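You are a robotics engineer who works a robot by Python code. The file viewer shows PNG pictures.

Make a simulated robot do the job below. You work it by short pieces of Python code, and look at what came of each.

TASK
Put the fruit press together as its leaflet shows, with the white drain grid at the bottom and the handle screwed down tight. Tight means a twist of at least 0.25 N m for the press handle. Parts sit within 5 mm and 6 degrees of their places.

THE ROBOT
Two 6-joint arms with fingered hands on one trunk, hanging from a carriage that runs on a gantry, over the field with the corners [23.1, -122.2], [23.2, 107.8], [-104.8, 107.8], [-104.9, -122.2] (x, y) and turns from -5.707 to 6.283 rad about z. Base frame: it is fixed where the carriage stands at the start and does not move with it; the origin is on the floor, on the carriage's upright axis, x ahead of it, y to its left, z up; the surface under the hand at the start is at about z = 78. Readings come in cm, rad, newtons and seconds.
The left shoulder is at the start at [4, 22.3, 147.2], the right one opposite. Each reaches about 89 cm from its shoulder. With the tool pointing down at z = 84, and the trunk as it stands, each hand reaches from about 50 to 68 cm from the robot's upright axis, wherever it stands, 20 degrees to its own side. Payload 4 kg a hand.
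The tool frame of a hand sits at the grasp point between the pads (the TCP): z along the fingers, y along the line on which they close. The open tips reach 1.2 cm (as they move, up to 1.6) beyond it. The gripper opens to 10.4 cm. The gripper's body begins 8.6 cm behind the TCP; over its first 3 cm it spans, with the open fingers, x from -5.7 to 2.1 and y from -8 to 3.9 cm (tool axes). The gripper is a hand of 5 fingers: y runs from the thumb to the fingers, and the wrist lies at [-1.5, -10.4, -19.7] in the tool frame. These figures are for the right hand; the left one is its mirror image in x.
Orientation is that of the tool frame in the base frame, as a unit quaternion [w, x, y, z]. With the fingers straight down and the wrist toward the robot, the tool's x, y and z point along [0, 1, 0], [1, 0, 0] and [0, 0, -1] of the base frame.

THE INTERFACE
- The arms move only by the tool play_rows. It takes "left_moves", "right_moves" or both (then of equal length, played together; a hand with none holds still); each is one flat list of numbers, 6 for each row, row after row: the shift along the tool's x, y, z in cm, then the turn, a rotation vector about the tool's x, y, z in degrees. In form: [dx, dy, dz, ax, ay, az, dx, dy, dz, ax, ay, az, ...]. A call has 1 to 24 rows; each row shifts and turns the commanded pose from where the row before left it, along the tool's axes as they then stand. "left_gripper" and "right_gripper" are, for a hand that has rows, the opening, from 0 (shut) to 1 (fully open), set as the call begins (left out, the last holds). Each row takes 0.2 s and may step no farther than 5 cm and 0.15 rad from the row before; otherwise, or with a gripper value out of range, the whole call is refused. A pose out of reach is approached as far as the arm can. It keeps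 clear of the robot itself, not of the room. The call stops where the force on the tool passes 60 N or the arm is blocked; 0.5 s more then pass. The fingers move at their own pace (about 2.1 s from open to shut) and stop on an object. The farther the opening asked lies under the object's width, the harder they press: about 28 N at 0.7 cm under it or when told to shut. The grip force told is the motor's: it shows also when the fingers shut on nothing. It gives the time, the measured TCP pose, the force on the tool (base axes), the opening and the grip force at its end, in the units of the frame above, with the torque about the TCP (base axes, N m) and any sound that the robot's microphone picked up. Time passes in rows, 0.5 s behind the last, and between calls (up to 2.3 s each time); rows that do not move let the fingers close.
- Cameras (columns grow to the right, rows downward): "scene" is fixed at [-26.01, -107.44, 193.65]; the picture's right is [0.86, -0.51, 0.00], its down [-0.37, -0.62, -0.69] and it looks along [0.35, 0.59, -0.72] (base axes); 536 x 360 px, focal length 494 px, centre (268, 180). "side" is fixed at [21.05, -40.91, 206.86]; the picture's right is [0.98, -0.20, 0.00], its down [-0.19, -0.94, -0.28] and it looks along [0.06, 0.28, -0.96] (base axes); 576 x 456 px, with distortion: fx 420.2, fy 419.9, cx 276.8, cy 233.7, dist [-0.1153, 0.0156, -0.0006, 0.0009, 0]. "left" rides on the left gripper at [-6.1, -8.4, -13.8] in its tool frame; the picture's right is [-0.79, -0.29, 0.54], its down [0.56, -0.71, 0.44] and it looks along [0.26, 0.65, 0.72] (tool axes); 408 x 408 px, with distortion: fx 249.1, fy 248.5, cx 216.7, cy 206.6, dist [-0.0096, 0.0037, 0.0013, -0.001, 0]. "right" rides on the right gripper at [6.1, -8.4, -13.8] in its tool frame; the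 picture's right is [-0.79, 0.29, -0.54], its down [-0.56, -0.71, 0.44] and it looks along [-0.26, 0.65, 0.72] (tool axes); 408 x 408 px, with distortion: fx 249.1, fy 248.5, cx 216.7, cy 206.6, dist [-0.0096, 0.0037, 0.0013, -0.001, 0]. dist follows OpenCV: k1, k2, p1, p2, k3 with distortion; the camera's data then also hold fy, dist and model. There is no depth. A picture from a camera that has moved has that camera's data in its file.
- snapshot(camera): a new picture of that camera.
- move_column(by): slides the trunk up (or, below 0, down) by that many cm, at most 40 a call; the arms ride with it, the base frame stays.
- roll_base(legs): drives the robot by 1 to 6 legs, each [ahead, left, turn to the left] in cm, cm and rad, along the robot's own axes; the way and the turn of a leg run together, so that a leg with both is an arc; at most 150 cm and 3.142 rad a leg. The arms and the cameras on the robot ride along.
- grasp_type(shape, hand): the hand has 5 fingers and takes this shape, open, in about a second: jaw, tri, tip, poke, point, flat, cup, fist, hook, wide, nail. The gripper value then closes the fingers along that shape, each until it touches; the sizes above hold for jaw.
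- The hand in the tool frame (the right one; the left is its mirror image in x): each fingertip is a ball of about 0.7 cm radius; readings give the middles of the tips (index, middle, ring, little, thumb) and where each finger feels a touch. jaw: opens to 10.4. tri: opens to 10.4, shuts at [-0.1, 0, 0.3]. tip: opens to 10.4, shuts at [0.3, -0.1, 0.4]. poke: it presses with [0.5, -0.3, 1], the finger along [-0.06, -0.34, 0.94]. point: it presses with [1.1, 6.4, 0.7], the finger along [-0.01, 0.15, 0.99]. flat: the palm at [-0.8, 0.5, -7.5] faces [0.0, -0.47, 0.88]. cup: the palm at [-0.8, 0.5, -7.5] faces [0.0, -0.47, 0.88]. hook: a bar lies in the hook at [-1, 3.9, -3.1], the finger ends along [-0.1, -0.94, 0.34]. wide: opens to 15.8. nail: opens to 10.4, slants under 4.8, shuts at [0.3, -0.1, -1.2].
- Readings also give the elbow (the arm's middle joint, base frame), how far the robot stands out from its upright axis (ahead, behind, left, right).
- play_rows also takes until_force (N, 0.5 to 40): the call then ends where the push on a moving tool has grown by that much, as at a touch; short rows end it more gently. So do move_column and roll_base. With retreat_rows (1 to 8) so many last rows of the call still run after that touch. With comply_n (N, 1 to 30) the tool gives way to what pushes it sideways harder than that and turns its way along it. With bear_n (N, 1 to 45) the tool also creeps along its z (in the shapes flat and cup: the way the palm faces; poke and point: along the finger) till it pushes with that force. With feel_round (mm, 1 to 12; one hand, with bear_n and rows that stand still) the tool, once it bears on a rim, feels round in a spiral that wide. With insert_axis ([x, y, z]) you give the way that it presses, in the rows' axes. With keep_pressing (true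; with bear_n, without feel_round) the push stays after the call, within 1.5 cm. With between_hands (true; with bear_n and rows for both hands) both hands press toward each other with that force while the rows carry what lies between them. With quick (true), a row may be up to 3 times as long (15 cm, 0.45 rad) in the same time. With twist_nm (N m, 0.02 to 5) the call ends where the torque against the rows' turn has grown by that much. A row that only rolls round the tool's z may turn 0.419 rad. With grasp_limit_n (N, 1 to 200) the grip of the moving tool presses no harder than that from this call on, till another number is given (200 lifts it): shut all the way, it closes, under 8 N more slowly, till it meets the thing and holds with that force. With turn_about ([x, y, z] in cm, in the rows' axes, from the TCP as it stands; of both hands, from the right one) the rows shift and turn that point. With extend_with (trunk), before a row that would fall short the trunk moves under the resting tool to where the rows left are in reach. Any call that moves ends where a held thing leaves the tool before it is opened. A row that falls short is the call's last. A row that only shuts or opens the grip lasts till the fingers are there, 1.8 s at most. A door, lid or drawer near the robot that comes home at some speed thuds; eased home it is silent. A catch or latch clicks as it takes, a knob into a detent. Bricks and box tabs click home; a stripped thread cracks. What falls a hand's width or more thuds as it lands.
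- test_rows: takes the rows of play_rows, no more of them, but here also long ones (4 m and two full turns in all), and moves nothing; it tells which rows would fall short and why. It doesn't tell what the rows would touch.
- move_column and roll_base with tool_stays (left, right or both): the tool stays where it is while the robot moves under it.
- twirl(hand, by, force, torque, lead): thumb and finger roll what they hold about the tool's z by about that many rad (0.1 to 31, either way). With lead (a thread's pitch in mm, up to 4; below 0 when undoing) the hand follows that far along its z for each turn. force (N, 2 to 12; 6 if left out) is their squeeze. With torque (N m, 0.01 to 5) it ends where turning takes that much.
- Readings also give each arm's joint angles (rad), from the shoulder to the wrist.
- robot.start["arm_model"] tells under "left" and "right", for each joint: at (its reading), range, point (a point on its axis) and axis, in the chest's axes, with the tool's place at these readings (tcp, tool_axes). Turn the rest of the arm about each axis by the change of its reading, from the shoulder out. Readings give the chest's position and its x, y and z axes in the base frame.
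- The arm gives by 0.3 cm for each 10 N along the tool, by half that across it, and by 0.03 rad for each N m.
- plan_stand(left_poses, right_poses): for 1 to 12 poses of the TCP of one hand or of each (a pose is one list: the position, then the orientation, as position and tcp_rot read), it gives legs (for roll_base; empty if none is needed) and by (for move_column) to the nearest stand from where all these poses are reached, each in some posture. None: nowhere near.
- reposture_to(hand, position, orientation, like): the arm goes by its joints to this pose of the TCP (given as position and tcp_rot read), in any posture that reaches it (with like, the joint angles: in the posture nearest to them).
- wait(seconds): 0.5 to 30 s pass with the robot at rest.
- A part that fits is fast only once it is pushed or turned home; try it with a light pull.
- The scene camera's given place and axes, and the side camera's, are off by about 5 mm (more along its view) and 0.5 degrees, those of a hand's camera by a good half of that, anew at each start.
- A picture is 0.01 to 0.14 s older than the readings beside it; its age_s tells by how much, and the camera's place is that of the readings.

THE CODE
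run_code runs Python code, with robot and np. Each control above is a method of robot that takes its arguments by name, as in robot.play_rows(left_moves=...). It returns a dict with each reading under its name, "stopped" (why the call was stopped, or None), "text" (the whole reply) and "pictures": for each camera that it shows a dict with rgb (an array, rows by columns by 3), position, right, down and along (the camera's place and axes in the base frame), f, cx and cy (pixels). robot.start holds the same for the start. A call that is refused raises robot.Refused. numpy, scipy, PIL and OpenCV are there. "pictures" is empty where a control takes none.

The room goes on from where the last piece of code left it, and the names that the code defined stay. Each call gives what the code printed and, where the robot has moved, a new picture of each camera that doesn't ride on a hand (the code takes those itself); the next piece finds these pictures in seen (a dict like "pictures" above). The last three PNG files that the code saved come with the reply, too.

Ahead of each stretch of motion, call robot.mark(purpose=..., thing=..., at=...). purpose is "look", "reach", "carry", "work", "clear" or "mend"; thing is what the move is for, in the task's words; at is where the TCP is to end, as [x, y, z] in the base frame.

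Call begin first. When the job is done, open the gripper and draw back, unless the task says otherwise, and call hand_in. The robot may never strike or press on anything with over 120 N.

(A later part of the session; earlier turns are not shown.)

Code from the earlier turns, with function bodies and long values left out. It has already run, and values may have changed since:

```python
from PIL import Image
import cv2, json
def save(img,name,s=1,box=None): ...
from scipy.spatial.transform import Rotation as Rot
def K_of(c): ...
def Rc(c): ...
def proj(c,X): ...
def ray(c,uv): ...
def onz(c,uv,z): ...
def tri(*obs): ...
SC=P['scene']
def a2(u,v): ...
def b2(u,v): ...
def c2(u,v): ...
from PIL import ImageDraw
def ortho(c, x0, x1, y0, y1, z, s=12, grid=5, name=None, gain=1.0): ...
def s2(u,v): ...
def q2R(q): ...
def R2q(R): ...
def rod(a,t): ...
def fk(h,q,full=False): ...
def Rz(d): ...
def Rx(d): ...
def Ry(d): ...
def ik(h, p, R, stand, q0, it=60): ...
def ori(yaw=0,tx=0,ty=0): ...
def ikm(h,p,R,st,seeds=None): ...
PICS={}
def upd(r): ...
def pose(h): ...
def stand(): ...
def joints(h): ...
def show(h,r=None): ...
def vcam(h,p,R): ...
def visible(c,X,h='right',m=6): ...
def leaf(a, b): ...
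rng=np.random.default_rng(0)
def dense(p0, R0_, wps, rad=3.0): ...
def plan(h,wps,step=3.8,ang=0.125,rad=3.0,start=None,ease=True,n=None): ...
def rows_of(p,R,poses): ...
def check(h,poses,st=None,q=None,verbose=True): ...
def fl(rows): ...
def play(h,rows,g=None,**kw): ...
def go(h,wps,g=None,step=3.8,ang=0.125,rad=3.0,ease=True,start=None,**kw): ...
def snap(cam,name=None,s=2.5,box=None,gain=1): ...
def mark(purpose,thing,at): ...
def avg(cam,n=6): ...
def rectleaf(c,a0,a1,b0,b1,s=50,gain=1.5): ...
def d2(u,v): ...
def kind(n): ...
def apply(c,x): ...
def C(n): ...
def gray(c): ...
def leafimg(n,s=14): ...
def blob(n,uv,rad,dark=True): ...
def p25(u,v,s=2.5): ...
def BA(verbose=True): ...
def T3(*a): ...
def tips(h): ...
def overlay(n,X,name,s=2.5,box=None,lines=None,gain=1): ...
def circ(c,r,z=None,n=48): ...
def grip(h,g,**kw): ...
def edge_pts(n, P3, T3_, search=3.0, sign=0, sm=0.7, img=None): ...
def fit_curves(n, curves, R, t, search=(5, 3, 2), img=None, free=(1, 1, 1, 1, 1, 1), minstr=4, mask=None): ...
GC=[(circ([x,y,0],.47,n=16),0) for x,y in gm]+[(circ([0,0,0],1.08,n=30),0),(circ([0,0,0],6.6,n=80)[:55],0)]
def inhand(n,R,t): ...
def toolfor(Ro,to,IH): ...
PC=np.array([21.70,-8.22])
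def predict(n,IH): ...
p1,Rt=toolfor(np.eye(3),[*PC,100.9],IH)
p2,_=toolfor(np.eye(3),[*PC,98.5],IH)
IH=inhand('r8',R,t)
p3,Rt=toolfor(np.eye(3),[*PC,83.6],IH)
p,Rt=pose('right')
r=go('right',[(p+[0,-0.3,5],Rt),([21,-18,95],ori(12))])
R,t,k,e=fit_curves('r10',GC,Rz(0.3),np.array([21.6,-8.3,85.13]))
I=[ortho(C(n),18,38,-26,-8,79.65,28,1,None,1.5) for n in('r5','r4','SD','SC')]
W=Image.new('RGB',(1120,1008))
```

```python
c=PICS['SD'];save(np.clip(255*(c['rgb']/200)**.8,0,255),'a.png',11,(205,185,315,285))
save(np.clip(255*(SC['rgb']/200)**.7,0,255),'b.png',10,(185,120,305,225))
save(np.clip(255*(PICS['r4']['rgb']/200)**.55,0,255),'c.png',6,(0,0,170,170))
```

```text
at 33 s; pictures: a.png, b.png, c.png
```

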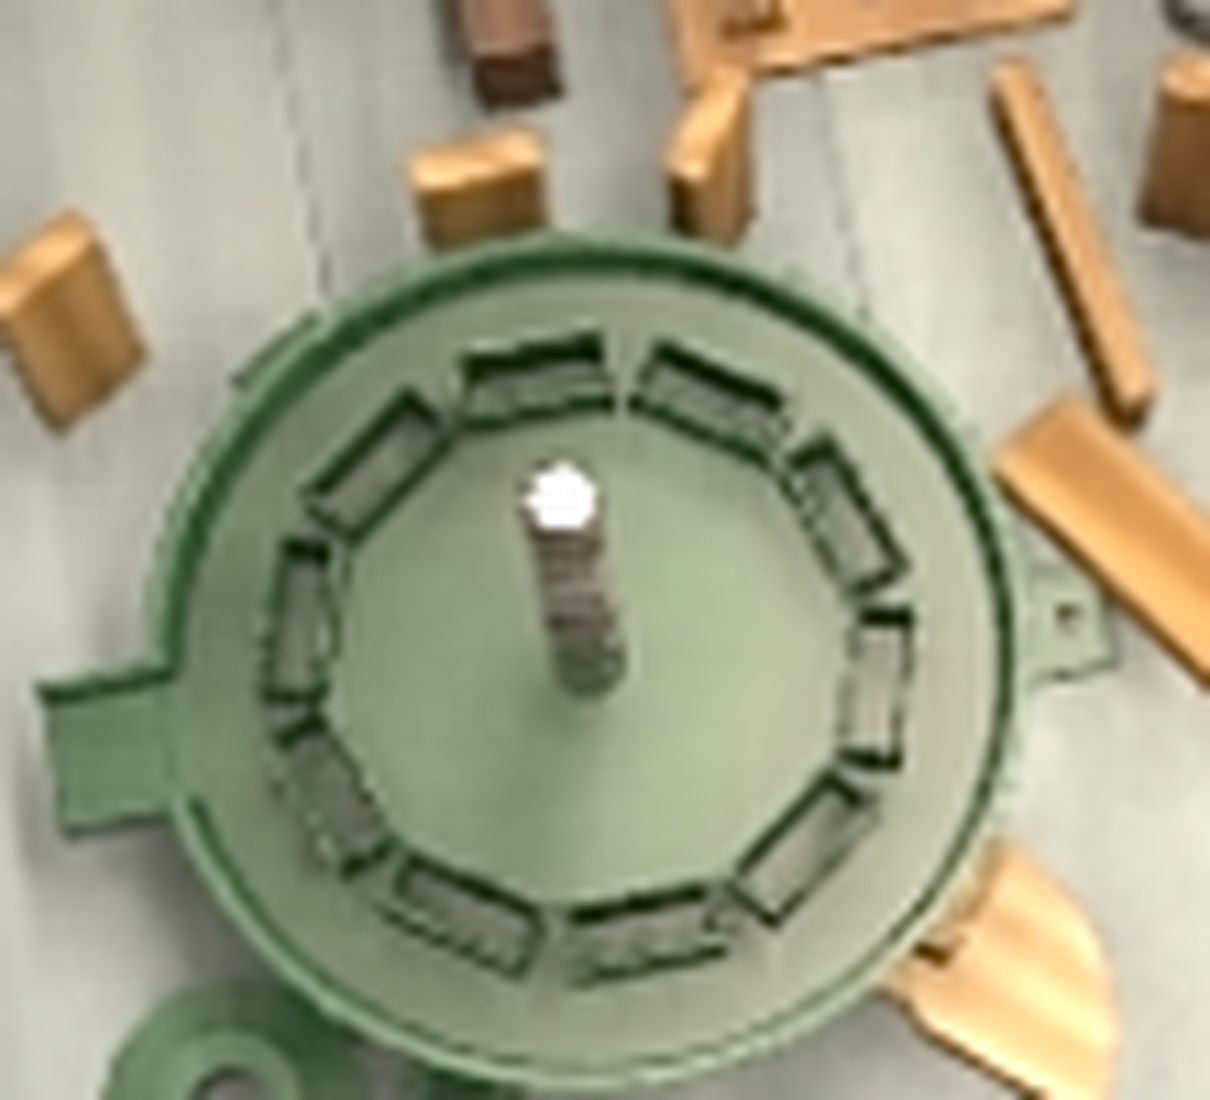

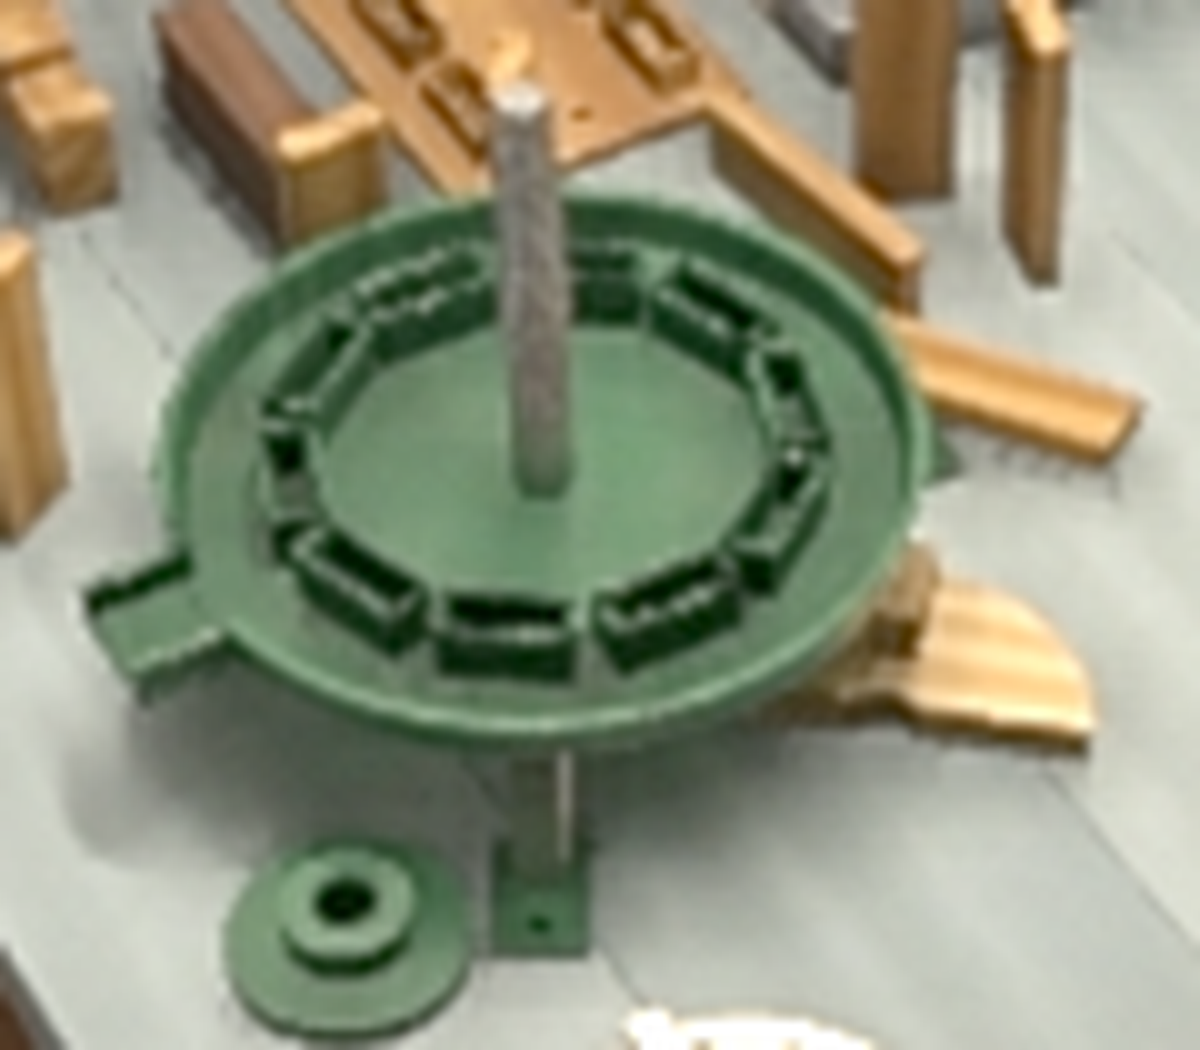

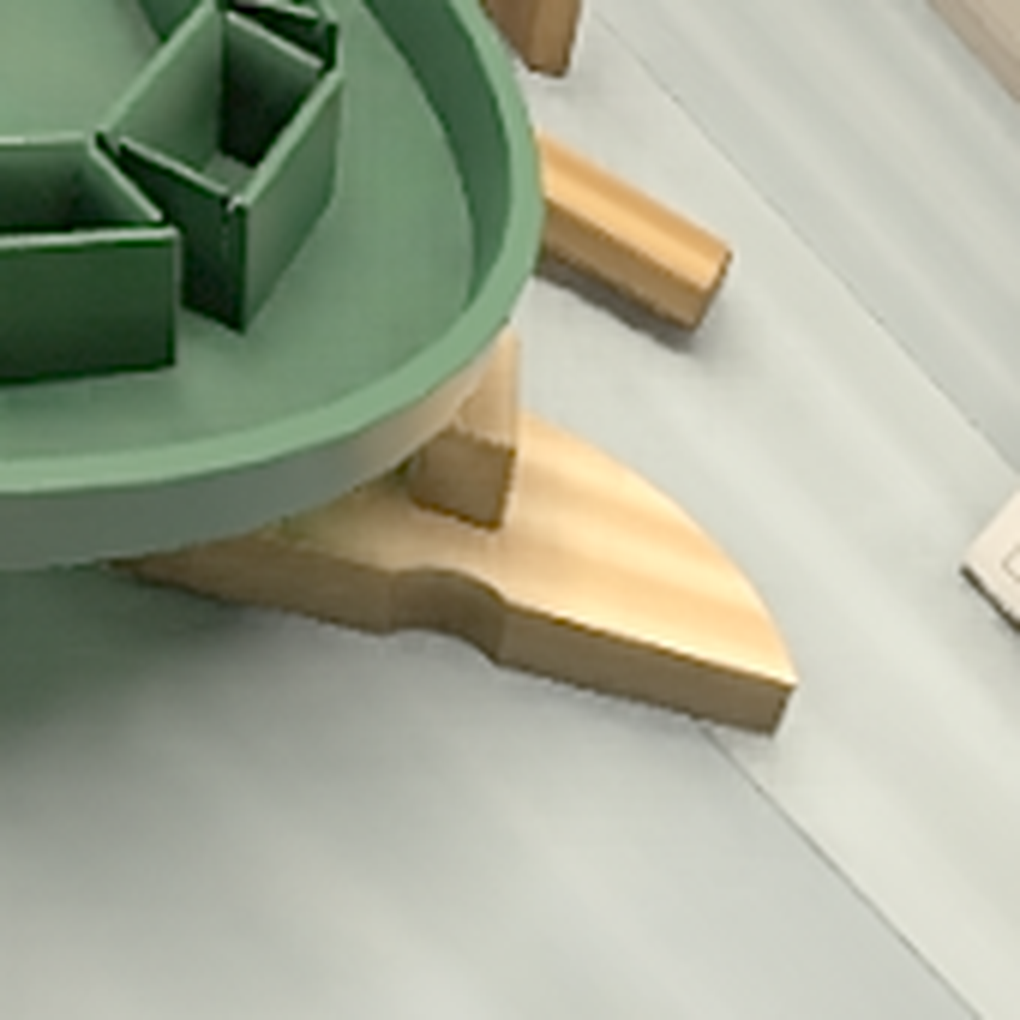

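```python
TZ=78.4
def hand_spheres(h,w=2.3,shape='tri'):
    y=w/2+.75;S=[]
    fx=[(.7,1.1),(-1,-1)] if shape=='tri' else ([(.7,1.1)] if shape=='tip' else [(.7,1.1),(-1,-1),(-2.7,-3.1)])
    for a,b in fx:
        S+=[(a,y,.4,.78),((a+b)/2,y+.75,-1.1,.85),(b,y*.6+2.7,-3,1.0),(b,y*.3+3,-5,1.1)]
    if shape=='jaw': S+=[(-4.8,y,-1.3,.8),(-4.9,y*.6+2.2,-4,1.)]
    else: S+=[(-2.6,-.7,-5.5,.8),(-4.2,-1,-6.2,.8),(-2.9,1.5,-3.3,1.),(-4.6,1.,-4.2,1.)]
    if shape=='tip': S+=[(-1,-.7,-5.3,.8),(-1,1.6,-3,1.)]
    S+=[(x,2.6,-7.3,1.5) for x in(.9,-1,-2.8,-4.4)]
    S+=[(0,-y,.3,.9),(0,-y-.7,-1.3,1.05),(0,-y*.6-2.2,-3.6,1.5),(0,-y*.3-3.3,-6,1.9),(0,-4.8,-8.8,2.1)]
    S+=[(x,yy,zz,2.) for x in(.1,-1.8,-3.7) for yy,zz in((1,-9.6),(-1.5,-11),(-4,-12),(-6,-12.5))]
    S+=[(-1.5,-7.1,-15.3,4.),(-1.5,-10.4,-19.7,5.),(6.1,-8.8,-14.3,2.),(3,-8.5,-15,1.5)]
    S=np.array(S,float)
    if h=='left': S[:,0]*=-1
    return S
def sd_box(X,c,R,hs):
    q=np.abs((X-c)@R)-hs;return np.linalg.norm(np.maximum(q,0),axis=1)+np.minimum(q.max(1),0)
def sd_cyl(X,c,r,z0,z1,rin=None):
    rr=np.hypot(X[:,0]-c[0],X[:,1]-c[1]);a=rr-r if rin is None else np.maximum(rr-r,rin-rr)
    q=np.c_[a,np.abs(X[:,2]-(z0+z1)/2)-(z1-z0)/2];return np.linalg.norm(np.maximum(q,0),axis=1)+np.minimum(q.max(1),0)
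ENV={'table':lambda X:sd_box(X,np.array([32,30,TZ-2]),np.eye(3),np.array([31.5,100,2])),
 'wall':lambda X:63-X[:,0],
 'tray':lambda X:sd_cyl(X,PC,12.1,83.8,84.4),'rim':lambda X:sd_cyl(X,PC,12.1,83.8,85.9,11.5),'sockets':lambda X:sd_cyl(X,PC,9,84,86.3,6.9),
 'spout':lambda X:sd_box(X,np.array([8.5,-8.2,84.6]),np.eye(3),np.array([2,2.2,1])),
 'spindle':lambda X:sd_cyl(X,PC,.9,84,99.7),
 'hoop':lambda X:sd_cyl(X,[21.2,-53.7],9.4,TZ,81.2,7.3),
 'leaflet':lambda X:sd_box(X,leaf(.5,.5)+[0,-.4,.5],np.array([[.451,0,.893],[0,1,0],[-.893,0,.451]]).T,np.array([15.5,21,.3]))}
for a in(0,120,240):
    ENV['leg%d'%a]=(lambda a:lambda X:sd_box(X,np.r_[PC,0]+Rz(a)@[10.2,0,81.2],Rz(a),np.array([.5,1.3,2.8])))(a)
    ENV['foot%d'%a]=(lambda a:lambda X:sd_box(X,np.r_[PC,0]+Rz(a)@[12.4,0,TZ+.2],Rz(a),np.array([2.7,1.5,.2])))(a)
def clearance(h,p,R,w=2.3,shape='tri',skip=(),elbow=None,extra=None,all_=False,S=None):
    S=hand_spheres(h,w,shape) if S is None else S
    if extra is not None: S=np.vstack([S,extra])
    X=p+S[:,:3]@R.T;rad=S[:,3]
    if elbow is not None:
        wr=p+R@np.array([-1.5 if h=='right' else 1.5,-10.4,-19.7]);X=np.vstack([X,[wr+(elbow-wr)*s for s in np.linspace(.15,1,7)]]);rad=np.r_[rad,[4.5]*6,7]
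    o={k:(f(X)-rad) for k,f in ENV.items() if k not in skip}
    if all_: return {k:(round(float(v.min()),2),int(v.argmin())) for k,v in o.items() if v.min()<all_}
    k=min(o,key=lambda k:o[k].min());return float(o[k].min()),k
U=np.array([[*(PC+[x,y]),79.6] for x in np.arange(-9,10,2) for y in np.arange(-7,13,2) if np.hypot(x,y)<11.5])
def under(c):
    ok,uv=visible(c,U);cp=c['position']
    if cp[2]>83.8:
        Q=U+(cp-U)*((83.8-79.6)/(cp[2]-79.6));ok&=np.hypot(*(Q[:,:2]-PC).T)>12.1
    return ok.mean()
st=stand();res=[];p0,Rc0=pose('right')
for i in range(40000):
    p=np.array([rng.uniform(5,38),rng.uniform(-48,-22),rng.uniform(80,90)]);y,tx,ty=rng.uniform(0,110),rng.uniform(-70,10),rng.uniform(-60,40)
    R=ori(y,tx,ty);c=vcam('right',p,R)
    if c['position'][2]>91: continue
    v=under(c)
    if v<.75: continue
    if clearance('right',p,R)[0]<2: continue
    res.append((v,np.degrees(Rot.from_matrix(Rc0.T@R).magnitude()),p,y,tx,ty,c['position']))
print(len(res));res.sort(key=lambda x:x[1]-100*x[0]);k=0
for v,an,p,y,tx,ty,cp in res[:200]:
    q,e,m,el=ik('right',p,ori(y,tx,ty),st,joints('right'))
    if e<.05 and m>.1:
        print(round(v,2),round(an),p,round(y),round(tx),round(ty),cp,q,clearance('right',p,ori(y,tx,ty),elbow=el));k+=1
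        if k>12: break
```

```text
code8:25: RuntimeWarning: invalid value encountered in cast
  u=np.clip(uv.astype(int),0,407)
2942
1.0 44 [  5.53 -25.08  84.03] 28 -37 -24 [-11.07 -21.27  86.92] [-0.61  0.43  0.    1.4   0.04  0.59 -0.02] (3.359946871051838, 'table')
1.0 50 [  7.27 -31.36  83.1 ] 52 -32 -22 [ -9.04 -34.67  87.72] [-0.32  0.84  0.    1.03  2.66 -1.   -2.47] (2.5704769345760696, 'table')
1.0 51 [ 12.17 -24.68  83.97] 47 -37 -25 [ -4.79 -26.22  86.8 ] [-0.34  0.74  0.    1.22  2.75 -0.78 -2.55] (3.2994926427316416, 'table')
0.97 48 [  6.77 -23.74  82.7 ] 25 -38 -32 [ -9.26 -17.55  84.34] [-0.57  0.3   0.    1.43  0.23  0.53 -0.35] (2.0353348382039713, 'table')
1.0 51 [  5.78 -32.17  85.07] 42 -42 -22 [-11.33 -33.1   87.2 ] [-0.38  0.6   0.    0.85 -0.25  1.16  0.35] (4.286212588024815, 'table')
1.0 52 [  7.23 -40.97  83.16] 58 -23 -23 [ -8.35 -44.99  89.43] [ 0.06  0.87  0.    0.51  2.3  -1.32 -2.5 ] (2.8676919702600885, 'table')
0.97 49 [ 10.22 -37.33  83.13] 42 -38 -23 [ -6.79 -37.94  86.01] [-0.03  0.78  0.    0.53  2.7  -1.24 -2.54] (2.435017656869539, 'table')
1.0 52 [ 11.72 -30.39  83.78] 40 -46 -4 [ -4.66 -34.74  87.09] [ 0.15  0.71  0.    0.39  2.49 -1.46 -2.3 ] (2.9117072590224837, 'table')
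1.0 52 [ 15.99 -29.25  82.55] 56 -28 -25 [ -0.23 -32.84  87.25] [-0.09  0.74  0.    1.02  2.33 -0.92 -2.33] (2.1115155574940503, 'table')
1.0 53 [  6.67 -30.7   84.08] 47 -42 -8 [ -9.28 -36.11  87.89] [-0.11  0.79  0.    0.69  2.58 -1.38 -2.32] (3.281186155597416, 'table')
1.0 53 [ 10.84 -32.63  83.76] 54 -32 -29 [ -5.93 -35.19  86.97] [-0.23  0.82  0.    0.96  2.67 -1.   -2.57] (3.229263677159372, 'table')
0.8 34 [  7.92 -38.45  83.02] 25 -31 2 [ -7.53 -39.55  90.65] [-0.1   0.85  0.    0.67  2.56 -1.12 -2.06] (2.4751306949023957, 'table')
0.97 51 [ 10.28 -32.37  85.96] 43 -37 -30 [ -6.86 -31.65  87.93] [-0.39  0.6   0.    1.03 -0.2   0.89  0.24] (5.3036669513071555, 'table')
at 33 s; pictures: none, as the robot has not moved
```

```python
out=[]
for v,an,p,y,tx,ty,cp in res:
    q,e,m,el=ik('right',p,ori(y,tx,ty),st,[0.1,.7,0,1.1,1.3,-.8,-1.3],it=25)
    if e<.05 and m>.15 and q[5]<-.35 and abs(q[4])<2.1:
        out.append((np.abs(q-joints('right')).max()-2*v,v,an,p,y,tx,ty,cp,q,clearance('right',p,ori(y,tx,ty),elbow=el)))
out.sort(key=lambda x:x[0])
for s,v,an,p,y,tx,ty,cp,q,cl in out[:15]: print(round(v,2),round(an),p,round(y),round(tx),round(ty),cp,q,cl)
```

```text
0.96 74 [ 17.46 -26.75  82.61] 78 -10 -41 [  2.13 -33.1   87.38] [-0.13  0.71  0.    1.26  1.97 -0.85 -2.46] (2.711231987185476, 'rim')
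0.75 66 [ 10.18 -24.34  82.15] 66 -5 -41 [ -5.91 -27.03  87.82] [-0.5   0.71  0.    1.68  1.72 -0.39 -2.14] (2.3774037051856434, 'table')
0.77 61 [ 14.82 -33.51  82.04] 68 -10 -27 [  0.26 -38.43  89.91] [-0.07  0.79  0.    1.1   1.92 -0.95 -2.21] (2.135492360945227, 'table')
1.0 81 [ 13.18 -25.75  83.  ] 91 -29 -34 [  0.56 -37.17  85.87] [ 0.26  0.67  0.    0.54  2.   -1.59 -2.68] (2.557204918023308, 'table')
0.99 85 [ 11.83 -24.69  84.22] 95 -32 -36 [ -0.06 -37.03  86.35] [ 0.2   0.68  0.    0.63  2.05 -1.64 -2.67] (3.7170336720308286, 'table')
0.87 74 [ 18.21 -32.08  82.67] 74 -3 -44 [  2.45 -36.69  88.01] [-0.12  0.75  0.    1.23  1.91 -0.76 -2.47] (2.814831303448785, 'table')
0.99 71 [ 13.22 -41.23  82.45] 75 -7 -38 [ -1.98 -46.67  88.57] [ 0.15  0.82  0.    0.61  2.04 -1.2  -2.73] (2.6817720705691586, 'table')
0.98 90 [  9.1  -30.39  85.37] 100 -19 -38 [ -2.21 -42.84  89.3 ] [ 0.04  0.81  0.    0.84  2.06 -1.55 -2.73] (5.217047494279731, 'table')
0.77 55 [ 18.74 -34.13  83.31] 62 -24 -22 [  3.55 -39.5   89.54] [ 0.31  0.73  0.    0.54  2.01 -1.26 -2.35] (2.9944142471219437, 'table')
0.8 77 [ 13.02 -27.42  83.4 ] 83 -11 -38 [ -1.39 -35.31  88.73] [-0.22  0.8   0.    1.29  2.06 -0.94 -2.5 ] (3.512447922548438, 'table')
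0.75 71 [ 11.11 -30.8   83.33] 81 -21 -24 [ -1.73 -40.3   89.88] [ 0.03  0.79  0.    0.89  2.02 -1.35 -2.39] (3.1017931977544095, 'table')
0.82 77 [ 15.54 -36.7   82.95] 82 -2 -37 [  1.36 -43.48  90.1 ] [ 0.02  0.81  0.    0.98  1.88 -1.08 -2.54] (3.1022246758389267, 'table')
0.9 86 [ 11.49 -32.72  86.49] 96 -19 -40 [ -1.04 -44.07  90.01] [ 0.1   0.83  0.    0.75  2.1  -1.52 -2.75] (6.35632043689869, 'table')
0.76 80 [ 10.67 -29.57  84.16] 74 5 -51 [ -5.54 -33.22  88.88] [-0.52  0.85  0.    1.63  1.99 -0.36 -2.57] (4.008001015329783, 'table')
0.82 91 [ 15.73 -25.11  87.09] 102 -26 -42 [  4.46 -38.06  88.94] [ 0.23  0.7   0.    0.75  2.01 -1.61 -2.68] (3.685414061012361, 'rim')
at 33 s; pictures: none, as the robot has not moved
```

```python
ENV['washer']=lambda X:sd_cyl(X,[9.9,-17.8],3.7,TZ,80.4)
def pathclear(h,poses,w=2.3,shape='tri',skip=(),extra=None,q=None,st=None):
    q=joints(h) if q is None else q;worst={};st=st or stand()
    for i,(p,R) in enumerate(poses):
        q,e,m,el=ik(h,p,R,st,q)
        for k,(d,j) in clearance(h,p,R,w,shape,skip,el,extra,all_=3).items():
            if k not in worst or d<worst[k][0]: worst[k]=(d,'sph%d'%j,'row%d'%i)
    print('clear',worst);return worst
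wps=[([19.5,-29,92],ori(45,-5,-18)),([17.5,-28.5,83.3],ori(76,-10,-42))]
rows,poses=plan('right',wps);check('right',poses);w=pathclear('right',poses);print(under(vcam('right',*wps[-1])))
print(robot.test_rows(right_moves=fl(rows))['text'])
if min([v[0] for v in w.values()]+[9])>2:
    mark('look','second half of the press plate',wps[-1][0])
    r=play('right',rows)
    c=avg('right');PICS['r11']=c;save(np.clip(255*(c['rgb']/220)**.65,0,255),'a.png',3)
```

```text
n 12 err 0.01 margin 0.53 maxstep 0.33 min|q5| 0.61 q [-0.14  0.74  0.    1.26  2.02 -0.82 -2.47]
clear {}
0.9239130434782609
every row is in reach
right fingertips at the last pose, as now bent (base frame): [[17.8, -26.5, 82.7], [18.9, -27.0, 83.8], [15.4, -29.8, 88.7], [16.0, -30.5, 90.2], [17.3, -30.4, 82.5]]
right t 35.3 p [ 17.55 -28.46  83.06] z [ 0.68 -0.03 -0.73] yaw 76.0 F [0.6, 0.1, 0.4] T [-0.04, 0.03, 0.01] w 2.34 g 0.0 stop None
at 35 s; pictures: scene, side, a.png
```

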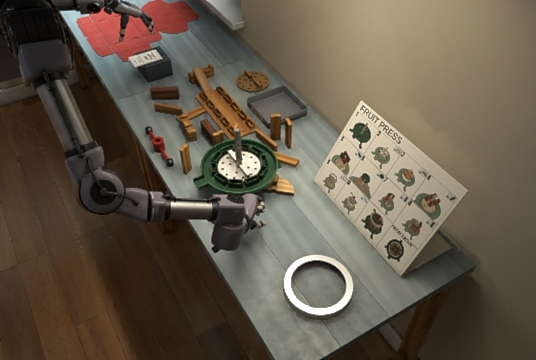

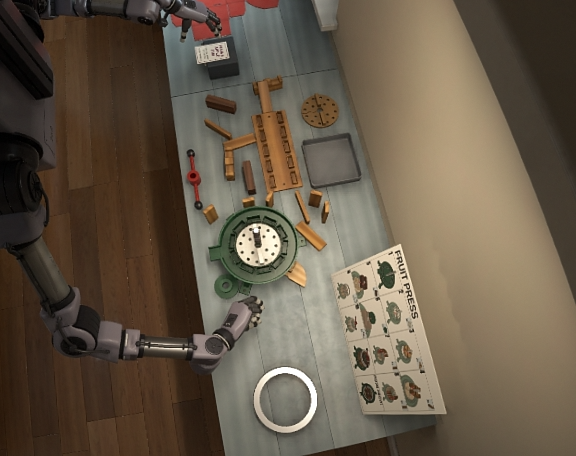

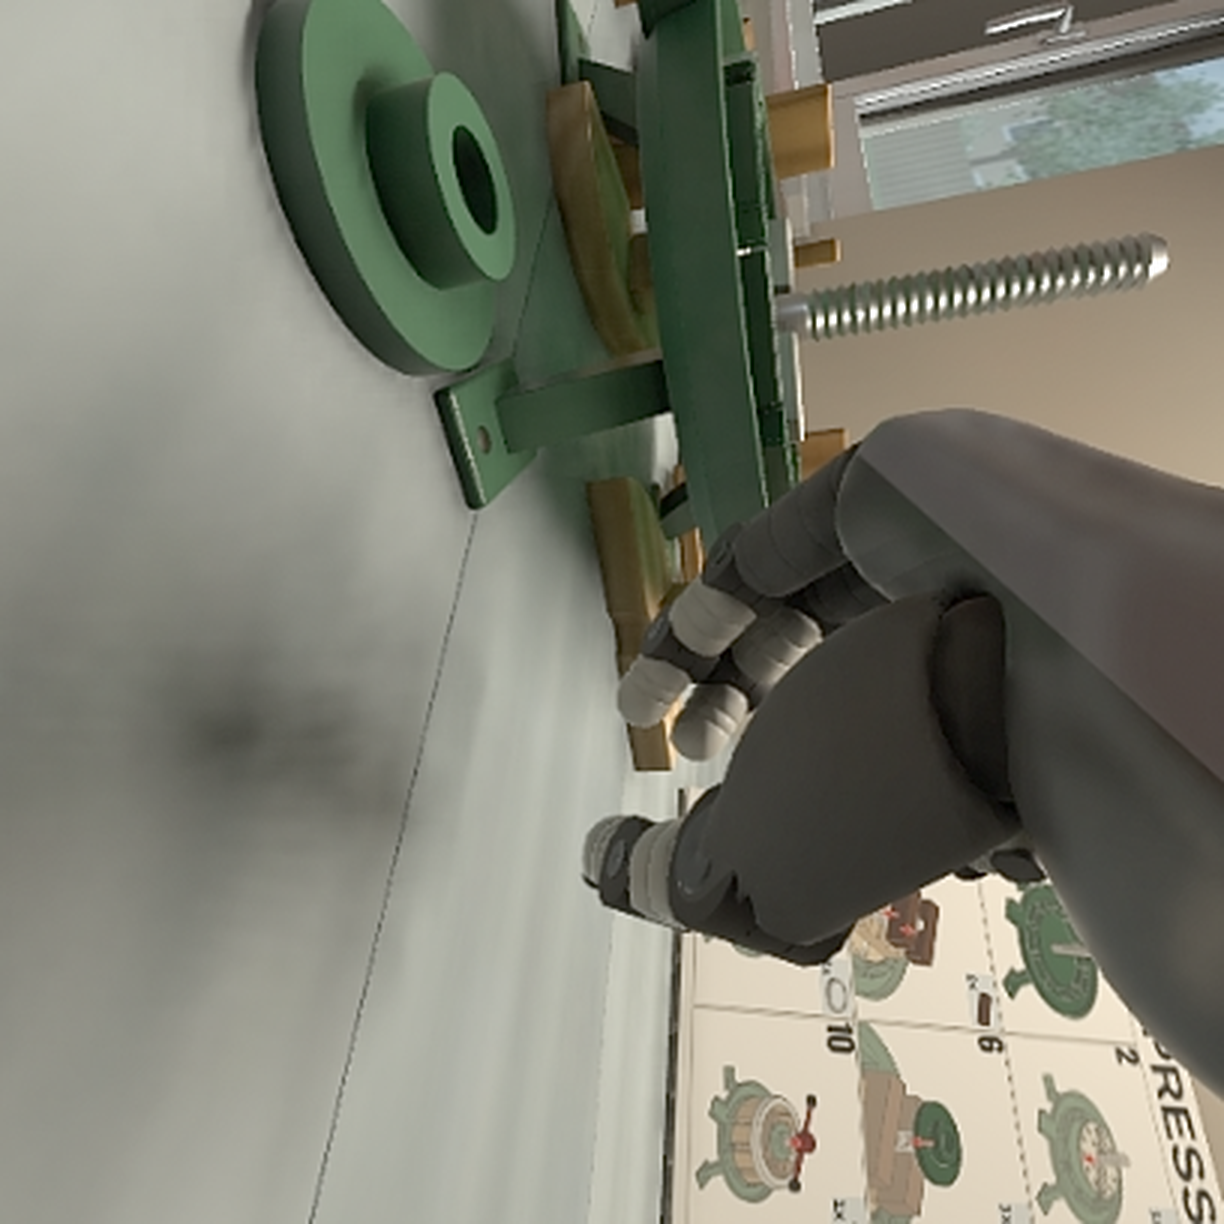

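```python
def view(n,look,up=(0,0,1),f=1200,W=1400,H=700,name='a.png',gam=.6,lines=None,pts=None,mx=220):
    c=C(n);a=np.array(look,float)-c['position'];a/=np.linalg.norm(a);r_=np.cross(a,up);r_/=np.linalg.norm(r_);d=np.cross(a,r_)
    v=dict(position=c['position'],right=r_,down=d,along=a,f=f,cx=W/2,cy=H/2)
    X,Y=np.meshgrid((np.arange(W)-W/2)/f,(np.arange(H)-H/2)/f);D=X.reshape(-1,1)*r_+Y.reshape(-1,1)*d+a
    uv=proj(c,c['position']+D).astype(np.float32)
    im=cv2.remap(np.asarray(c['rgb'],np.float32),uv[:,0].reshape(H,W),uv[:,1].reshape(H,W),cv2.INTER_CUBIC)
    I=Image.fromarray(np.clip(255*(np.clip(im,0,255)/mx)**gam,0,255).astype(np.uint8));dr=ImageDraw.Draw(I)
    for L in lines or []: dr.line([tuple(x) for x in proj(v,L)],fill=(0,255,255),width=1)
    if pts is not None:
        for u,w_ in proj(v,pts): dr.ellipse([u-2,w_-2,u+2,w_+2],fill=(255,0,0))
    if name: I.save(name)
    v['img']=I
    return v
V=view('r11',[19,-9,81],f=1500)
view('r11',[19,-9,81],f=1500,name='b.png',lines=[circ(PC,12.1,83.8),circ(PC,12.1,85.9),circ(PC,.75,99.72)])
ortho(C('r11'),5,38,-25,8,78.4,32,1,'c.png',2.2);
```

```text
at 35 s; pictures: a.png, b.png, c.png
```

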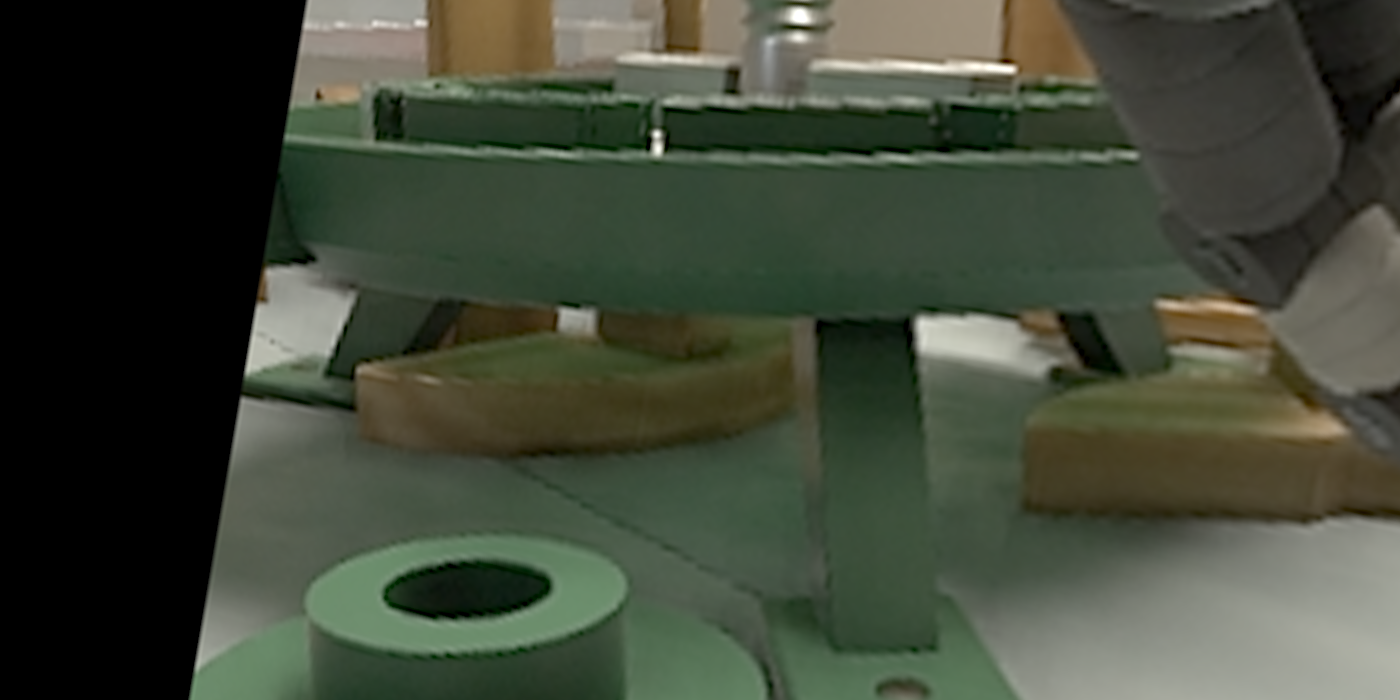

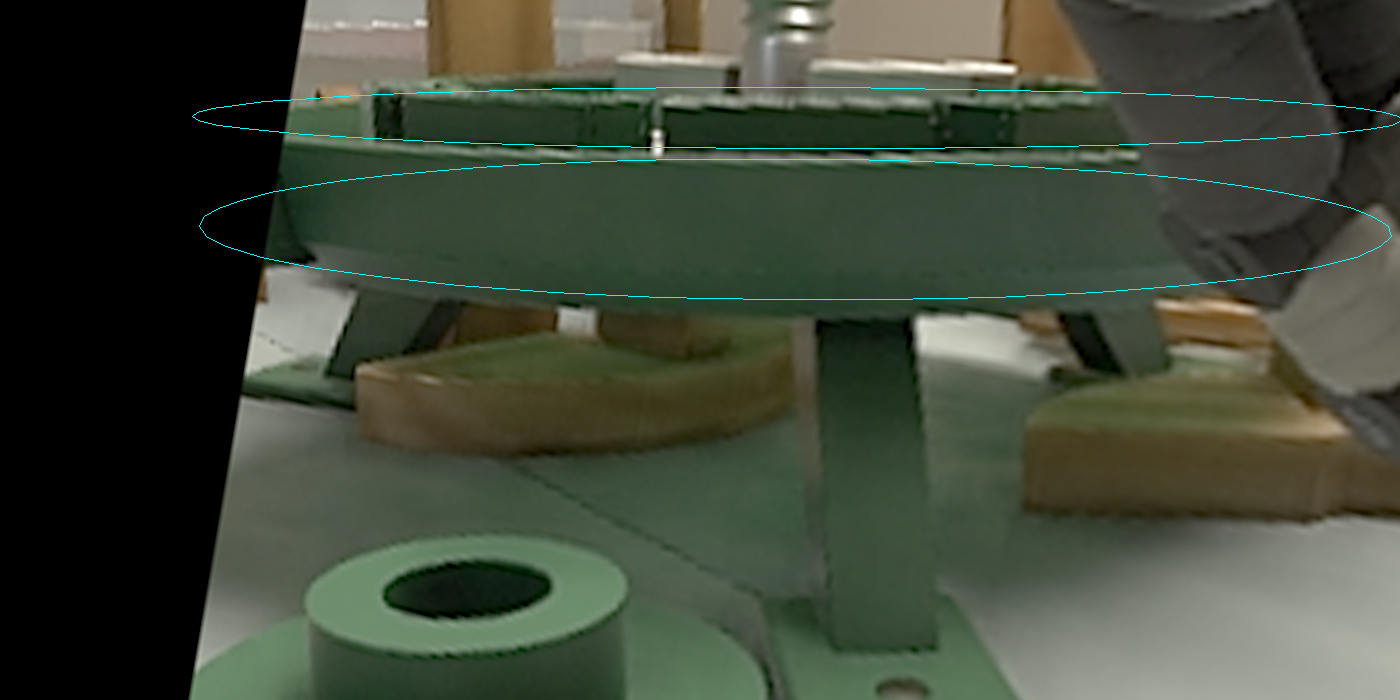

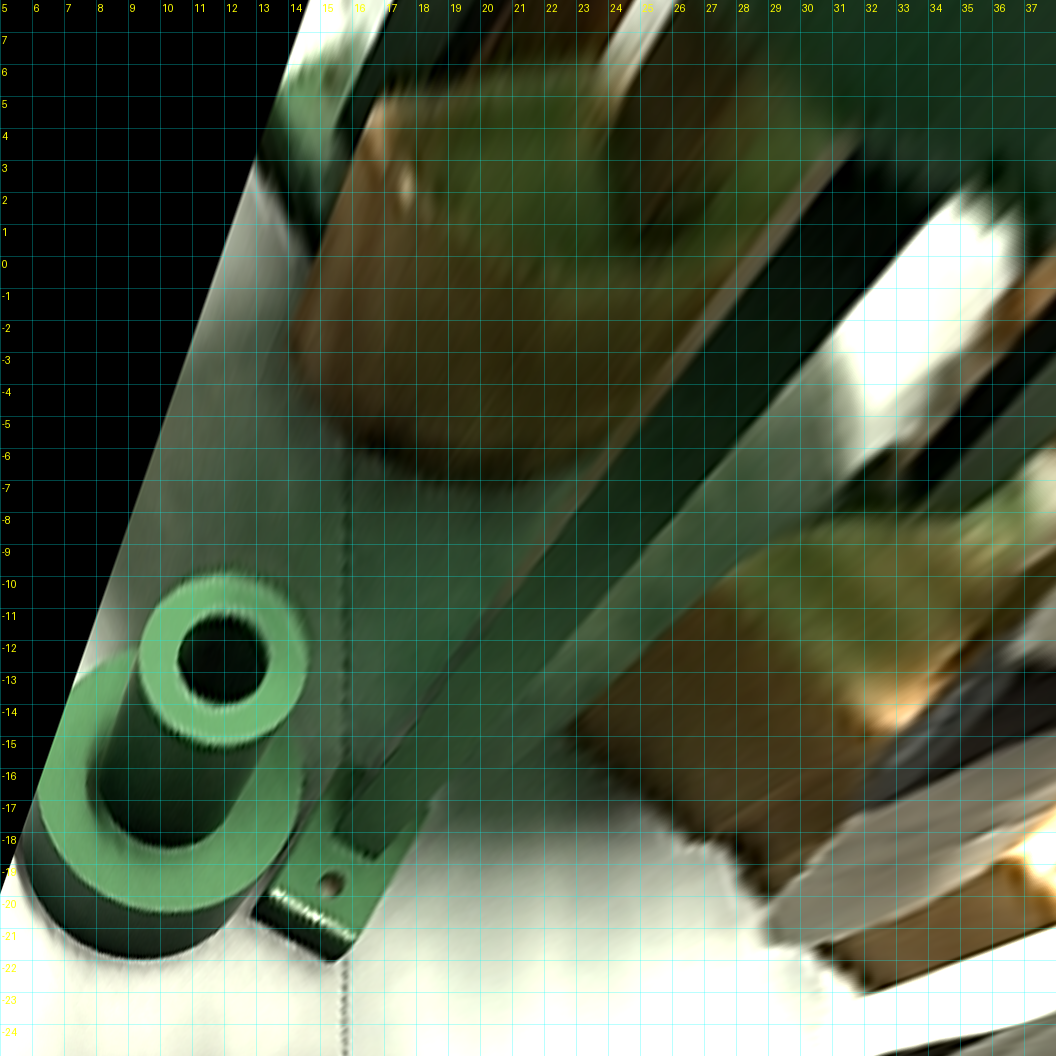

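```python
print('A corner',onz(V,(1026,510),TZ),onz(V,(1026,428),TZ+1.2), 'T', tri((V,(1026,510)),(C('r4'),(108/6-.5,566/6-.5))))
for z in (78.3,78.4):
  print('B bottom',onz(V,[(358,437),(400,446),(500,455),(600,452),(700,439),(760,422),(790,412)],z))
  print('B top',onz(V,[(358,366),(400,376),(500,388),(600,388),(700,370),(760,352),(790,338),(450,349),(540,334)],z+1.2))
  print('knob',onz(V,[(600,343),(690,359),(730,350)],z+1.2))
print('legs',onz(V,[(826,648),(938,650),(768,600),(330,376),(1168,372),(1130,373)],TZ+.4))
def halfplate(z=0):
    a=np.radians(np.linspace(6.2,173.8,40));arc=np.c_[6.55*np.cos(a),6.55*np.sin(a),np.full(40,z)]
    b=np.radians(np.linspace(145,35,8));return np.vstack([arc,np.c_[1.22*np.cos(b),1.22*np.sin(b),np.full(8,z)],arc[:1]])
def boxlines(c,R,hs):
    c=np.array(c,float);hs=np.array(hs,float);L=[]
    for ax in range(3):
        o=[i for i in range(3) if i!=ax]
        for s1 in(-1,1):
            for s2 in(-1,1):
                a=np.zeros(3);a[o[0]]=s1*hs[o[0]];a[o[1]]=s2*hs[o[1]];b=a.copy();a[ax]=-hs[ax];b[ax]=hs[ax]
                L.append(c+np.linspace(a,b,6)@R.T)
    return L
def hplines(c,ang,z=TZ): # ang: direction of the knob from the disc centre
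    R=Rz(ang-90);t=np.r_[c[:2],z]
    return [halfplate(0)@R.T+t,halfplate(1.2)@R.T+t]+boxlines(t+R@[0,4.2,1.2+.85],R,[.7,1.5,.85])
view('r11',[19,-9,81],f=1500,name='a.png',lines=hplines([27.95,-18.75],48.7)+hplines([20.6,-.9],-88))
overlay('r4',None,'b.png',6,(0,0,170,170),hplines([27.95,-18.75],48.7),1.5)
```

```text
A corner [ 22.76 -14.76  78.4 ] [ 23.94 -13.54  79.6 ] T (array([ 24.18, -14.16,  77.76]), [0.5659389761528738, 0.5659389761528718])
B bottom [[14.09 -2.07 78.3 ]
 [14.6  -3.34 78.3 ]
 [16.15 -5.27 78.3 ]
 [18.12 -6.29 78.3 ]
 [20.59 -6.61 78.3 ]
 [22.65 -6.12 78.3 ]
 [23.84 -5.73 78.3 ]]
B top [[14.95 -0.01 79.5 ]
 [15.37 -1.61 79.5 ]
 [16.8  -4.04 79.5 ]
 [18.7  -5.31 79.5 ]
 [21.65 -5.01 79.5 ]
 [24.09 -4.11 79.5 ]
 [25.82 -3.09 79.5 ]
 [17.66  0.61 79.5 ]
 [20.52  1.09 79.5 ]]
knob [[21.26 -0.86 79.5 ]
 [22.14 -3.83 79.5 ]
 [23.6  -3.48 79.5 ]]
B bottom [[13.96 -2.43 78.4 ]
 [14.46 -3.68 78.4 ]
 [16.   -5.59 78.4 ]
 [17.95 -6.6  78.4 ]
 [20.39 -6.91 78.4 ]
 [22.43 -6.43 78.4 ]
 [23.6  -6.05 78.4 ]]
B top [[14.78 -0.45 79.6 ]
 [15.2  -2.03 79.6 ]
 [16.61 -4.43 79.6 ]
 [18.49 -5.68 79.6 ]
 [21.41 -5.38 79.6 ]
 [23.81 -4.49 79.6 ]
 [25.52 -3.49 79.6 ]
 [17.47  0.17 79.6 ]
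 [20.28  0.64 79.6 ]]
knob [[21.02 -1.28 79.6 ]
 [21.89 -4.22 79.6 ]
 [23.32 -3.88 79.6 ]]
legs [[ 14.78 -18.61  78.8 ]
 [ 16.07 -19.56  78.8 ]
 [ 15.19 -16.64  78.8 ]
 [ 15.04   2.29  78.8 ]
 [ 33.43  -9.38  78.8 ]
 [ 32.51  -8.91  78.8 ]]
at 35 s; pictures: a.png, b.png
```

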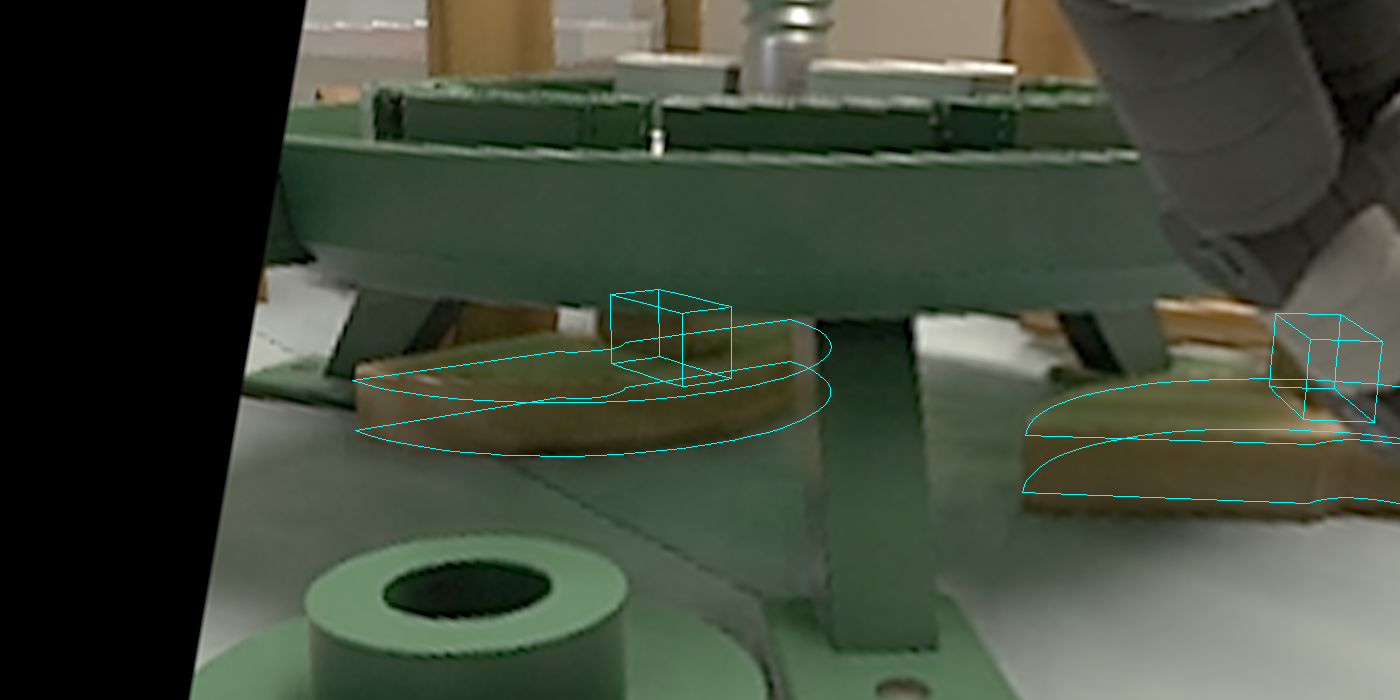

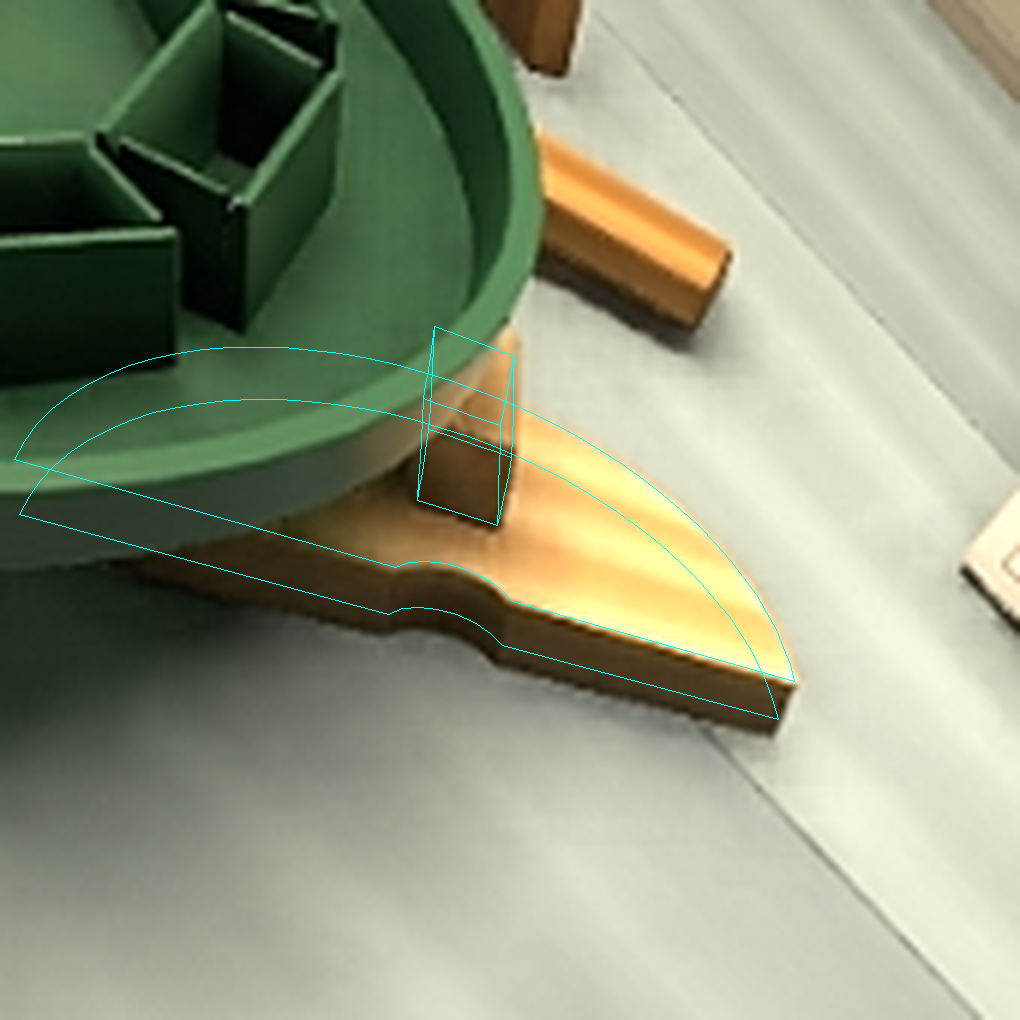

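```python
TZ=78.08
ENV['tray']=lambda X:sd_cyl(X,PC,12.1,83.5,84.15);ENV['rim']=lambda X:sd_cyl(X,PC,12.1,83.5,85.75,11.5)
ENV['spout']=lambda X:sd_box(X,np.array([8.4,-8.25,84.3]),np.eye(3),np.array([2,2.3,.9]))
p,R=pose('right');print([clearance('right',p+[d,0,0],R) for d in(0,4,8,11)])
st=(-14,17.3,141,0)
Ac=np.array([27.95,-18.75]);aA=48.7
def hp_pt(c,a,rad,s,z): return np.r_[np.array(c)+(Rz(a)@[rad,-s,0])[:2],z]
gA=hp_pt(Ac,aA,3.1,3.5,79.5);print(gA)
wps=[(gA+[-1,-3,5],ori(52,0,-8)),(gA+[0,0,2.5],ori(aA)),(gA,ori(aA))]
q=ik('right',p+[11,0,0],R,st,joints('right'))[0]
rows,poses=plan('right',wps,start=(p+[11,0,0],R));e,m,q2=check('right',poses,st,q);pathclear('right',poses,7.5,q=q,st=st)
gA2=hp_pt([29,-27],0,3.1,3.5,79.5)
rows,poses=plan('right',[(gA+[1.5,-3,0],ori(40)),(gA2,ori(0))],start=(gA,ori(aA)));e,m,q3=check('right',poses,st,q2);pathclear('right',poses,5,q=q2,st=st)
rows,poses=plan('right',[(gA2+[0,0,5],ori(10)),([33.2,-27,85],ori(90)),([33.2,-27,81],ori(90)),([33,-25,90],ori(90)),([27,-8.2,92],ori(90)),([25.9,-8.2,88],ori(90))],start=(gA2,ori(0)));e,m,q4=check('right',poses,st,q3);pathclear('right',poses,2,q=q3,st=st)
```

```text
[(3.5201229591009935, 'table'), (3.181035943042877, 'rim'), (3.170511265279549, 'rim'), (3.5201229591009935, 'table')]
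[ 32.63 -18.73  79.5 ]
n 9 err 0.01 margin 0.69 maxstep 0.31 min|q5| 0.76 q [ 0.16  0.38  0.    1.24  0.97 -1.1  -1.16]
clear {'tray': (1.34, 'sph3', 'row8'), 'rim': (1.0, 'sph12', 'row8'), 'table': (0.22, 'sph16', 'row8')}
n 9 err 0.00 margin 0.79 maxstep 0.15 min|q5| 0.68 q [ 0.03  0.46  0.    1.26  0.61 -0.68 -0.22]
clear {'table': (0.22, 'sph16', 'row0'), 'tray': (2.63, 'sph3', 'row0'), 'rim': (2.29, 'sph12', 'row0')}
n 22 err 0.01 margin 0.24 maxstep 0.37 min|q5| 0.74 q [ 0.08  0.26  0.    1.7   0.92 -1.71 -1.42]
clear {'table': (2.15, 'sph16', 'row0'), 'spindle': (1.32, 'sph21', 'row21'), 'sockets': (1.14, 'sph4', 'row21'), 'tray': (2.65, 'sph16', 'row21')}
at 35 s; pictures: none, as the robot has not moved
```

```python
mark('reach','half of the press plate',gA)
r=upd(robot.roll_base(legs=[[11,0,0]]));show('right');print(stand())
c=avg('right');PICS['r12']=c
r=go('right',[(gA+[-1,-3,5.5],ori(52,0,-8)),(gA+[0,0,3],ori(aA))],g=0.72)
snap('right','r13');print(tips('right'))
overlay('r13',tips('right'),'a.png',lines=hplines(Ac,aA,78.45))
V2=view('r12',[22,-6,81],f=1500,name='b.png')
```

```text
right t 36.8 p [ 28.52 -28.51  83.04] z [ 0.68 -0.03 -0.73] yaw 76.1 F [-0.1, 0.0, -0.5] T [-0.01, -0.01, 0.01] w 2.34 g 0.0 stop None
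(-14.01, 17.28, 141.1, 0.005729577932209639)
n 9 err 0.01 margin 0.68 maxstep 0.29 min|q5| 0.76 q [ 0.13  0.41  0.    1.37  0.96 -1.15 -1.07]
right t 39.5 p [ 32.69 -18.56  82.46] z [ 0.  0. -1.] yaw 48.7 F [0.2, 0.5, 0.3] T [-0.04, 0.01, 0.0] w 7.55 g 0.0 stop None
[[ 34.87 -14.54  82.05]
 [ 36.36 -15.94  82.09]
 [ 34.23 -20.79  87.98]
 [ 35.13 -22.09  88.64]
 [ 29.64 -22.03  82.13]]
at 40 s; pictures: scene, side, r13.png, a.png, b.png
```

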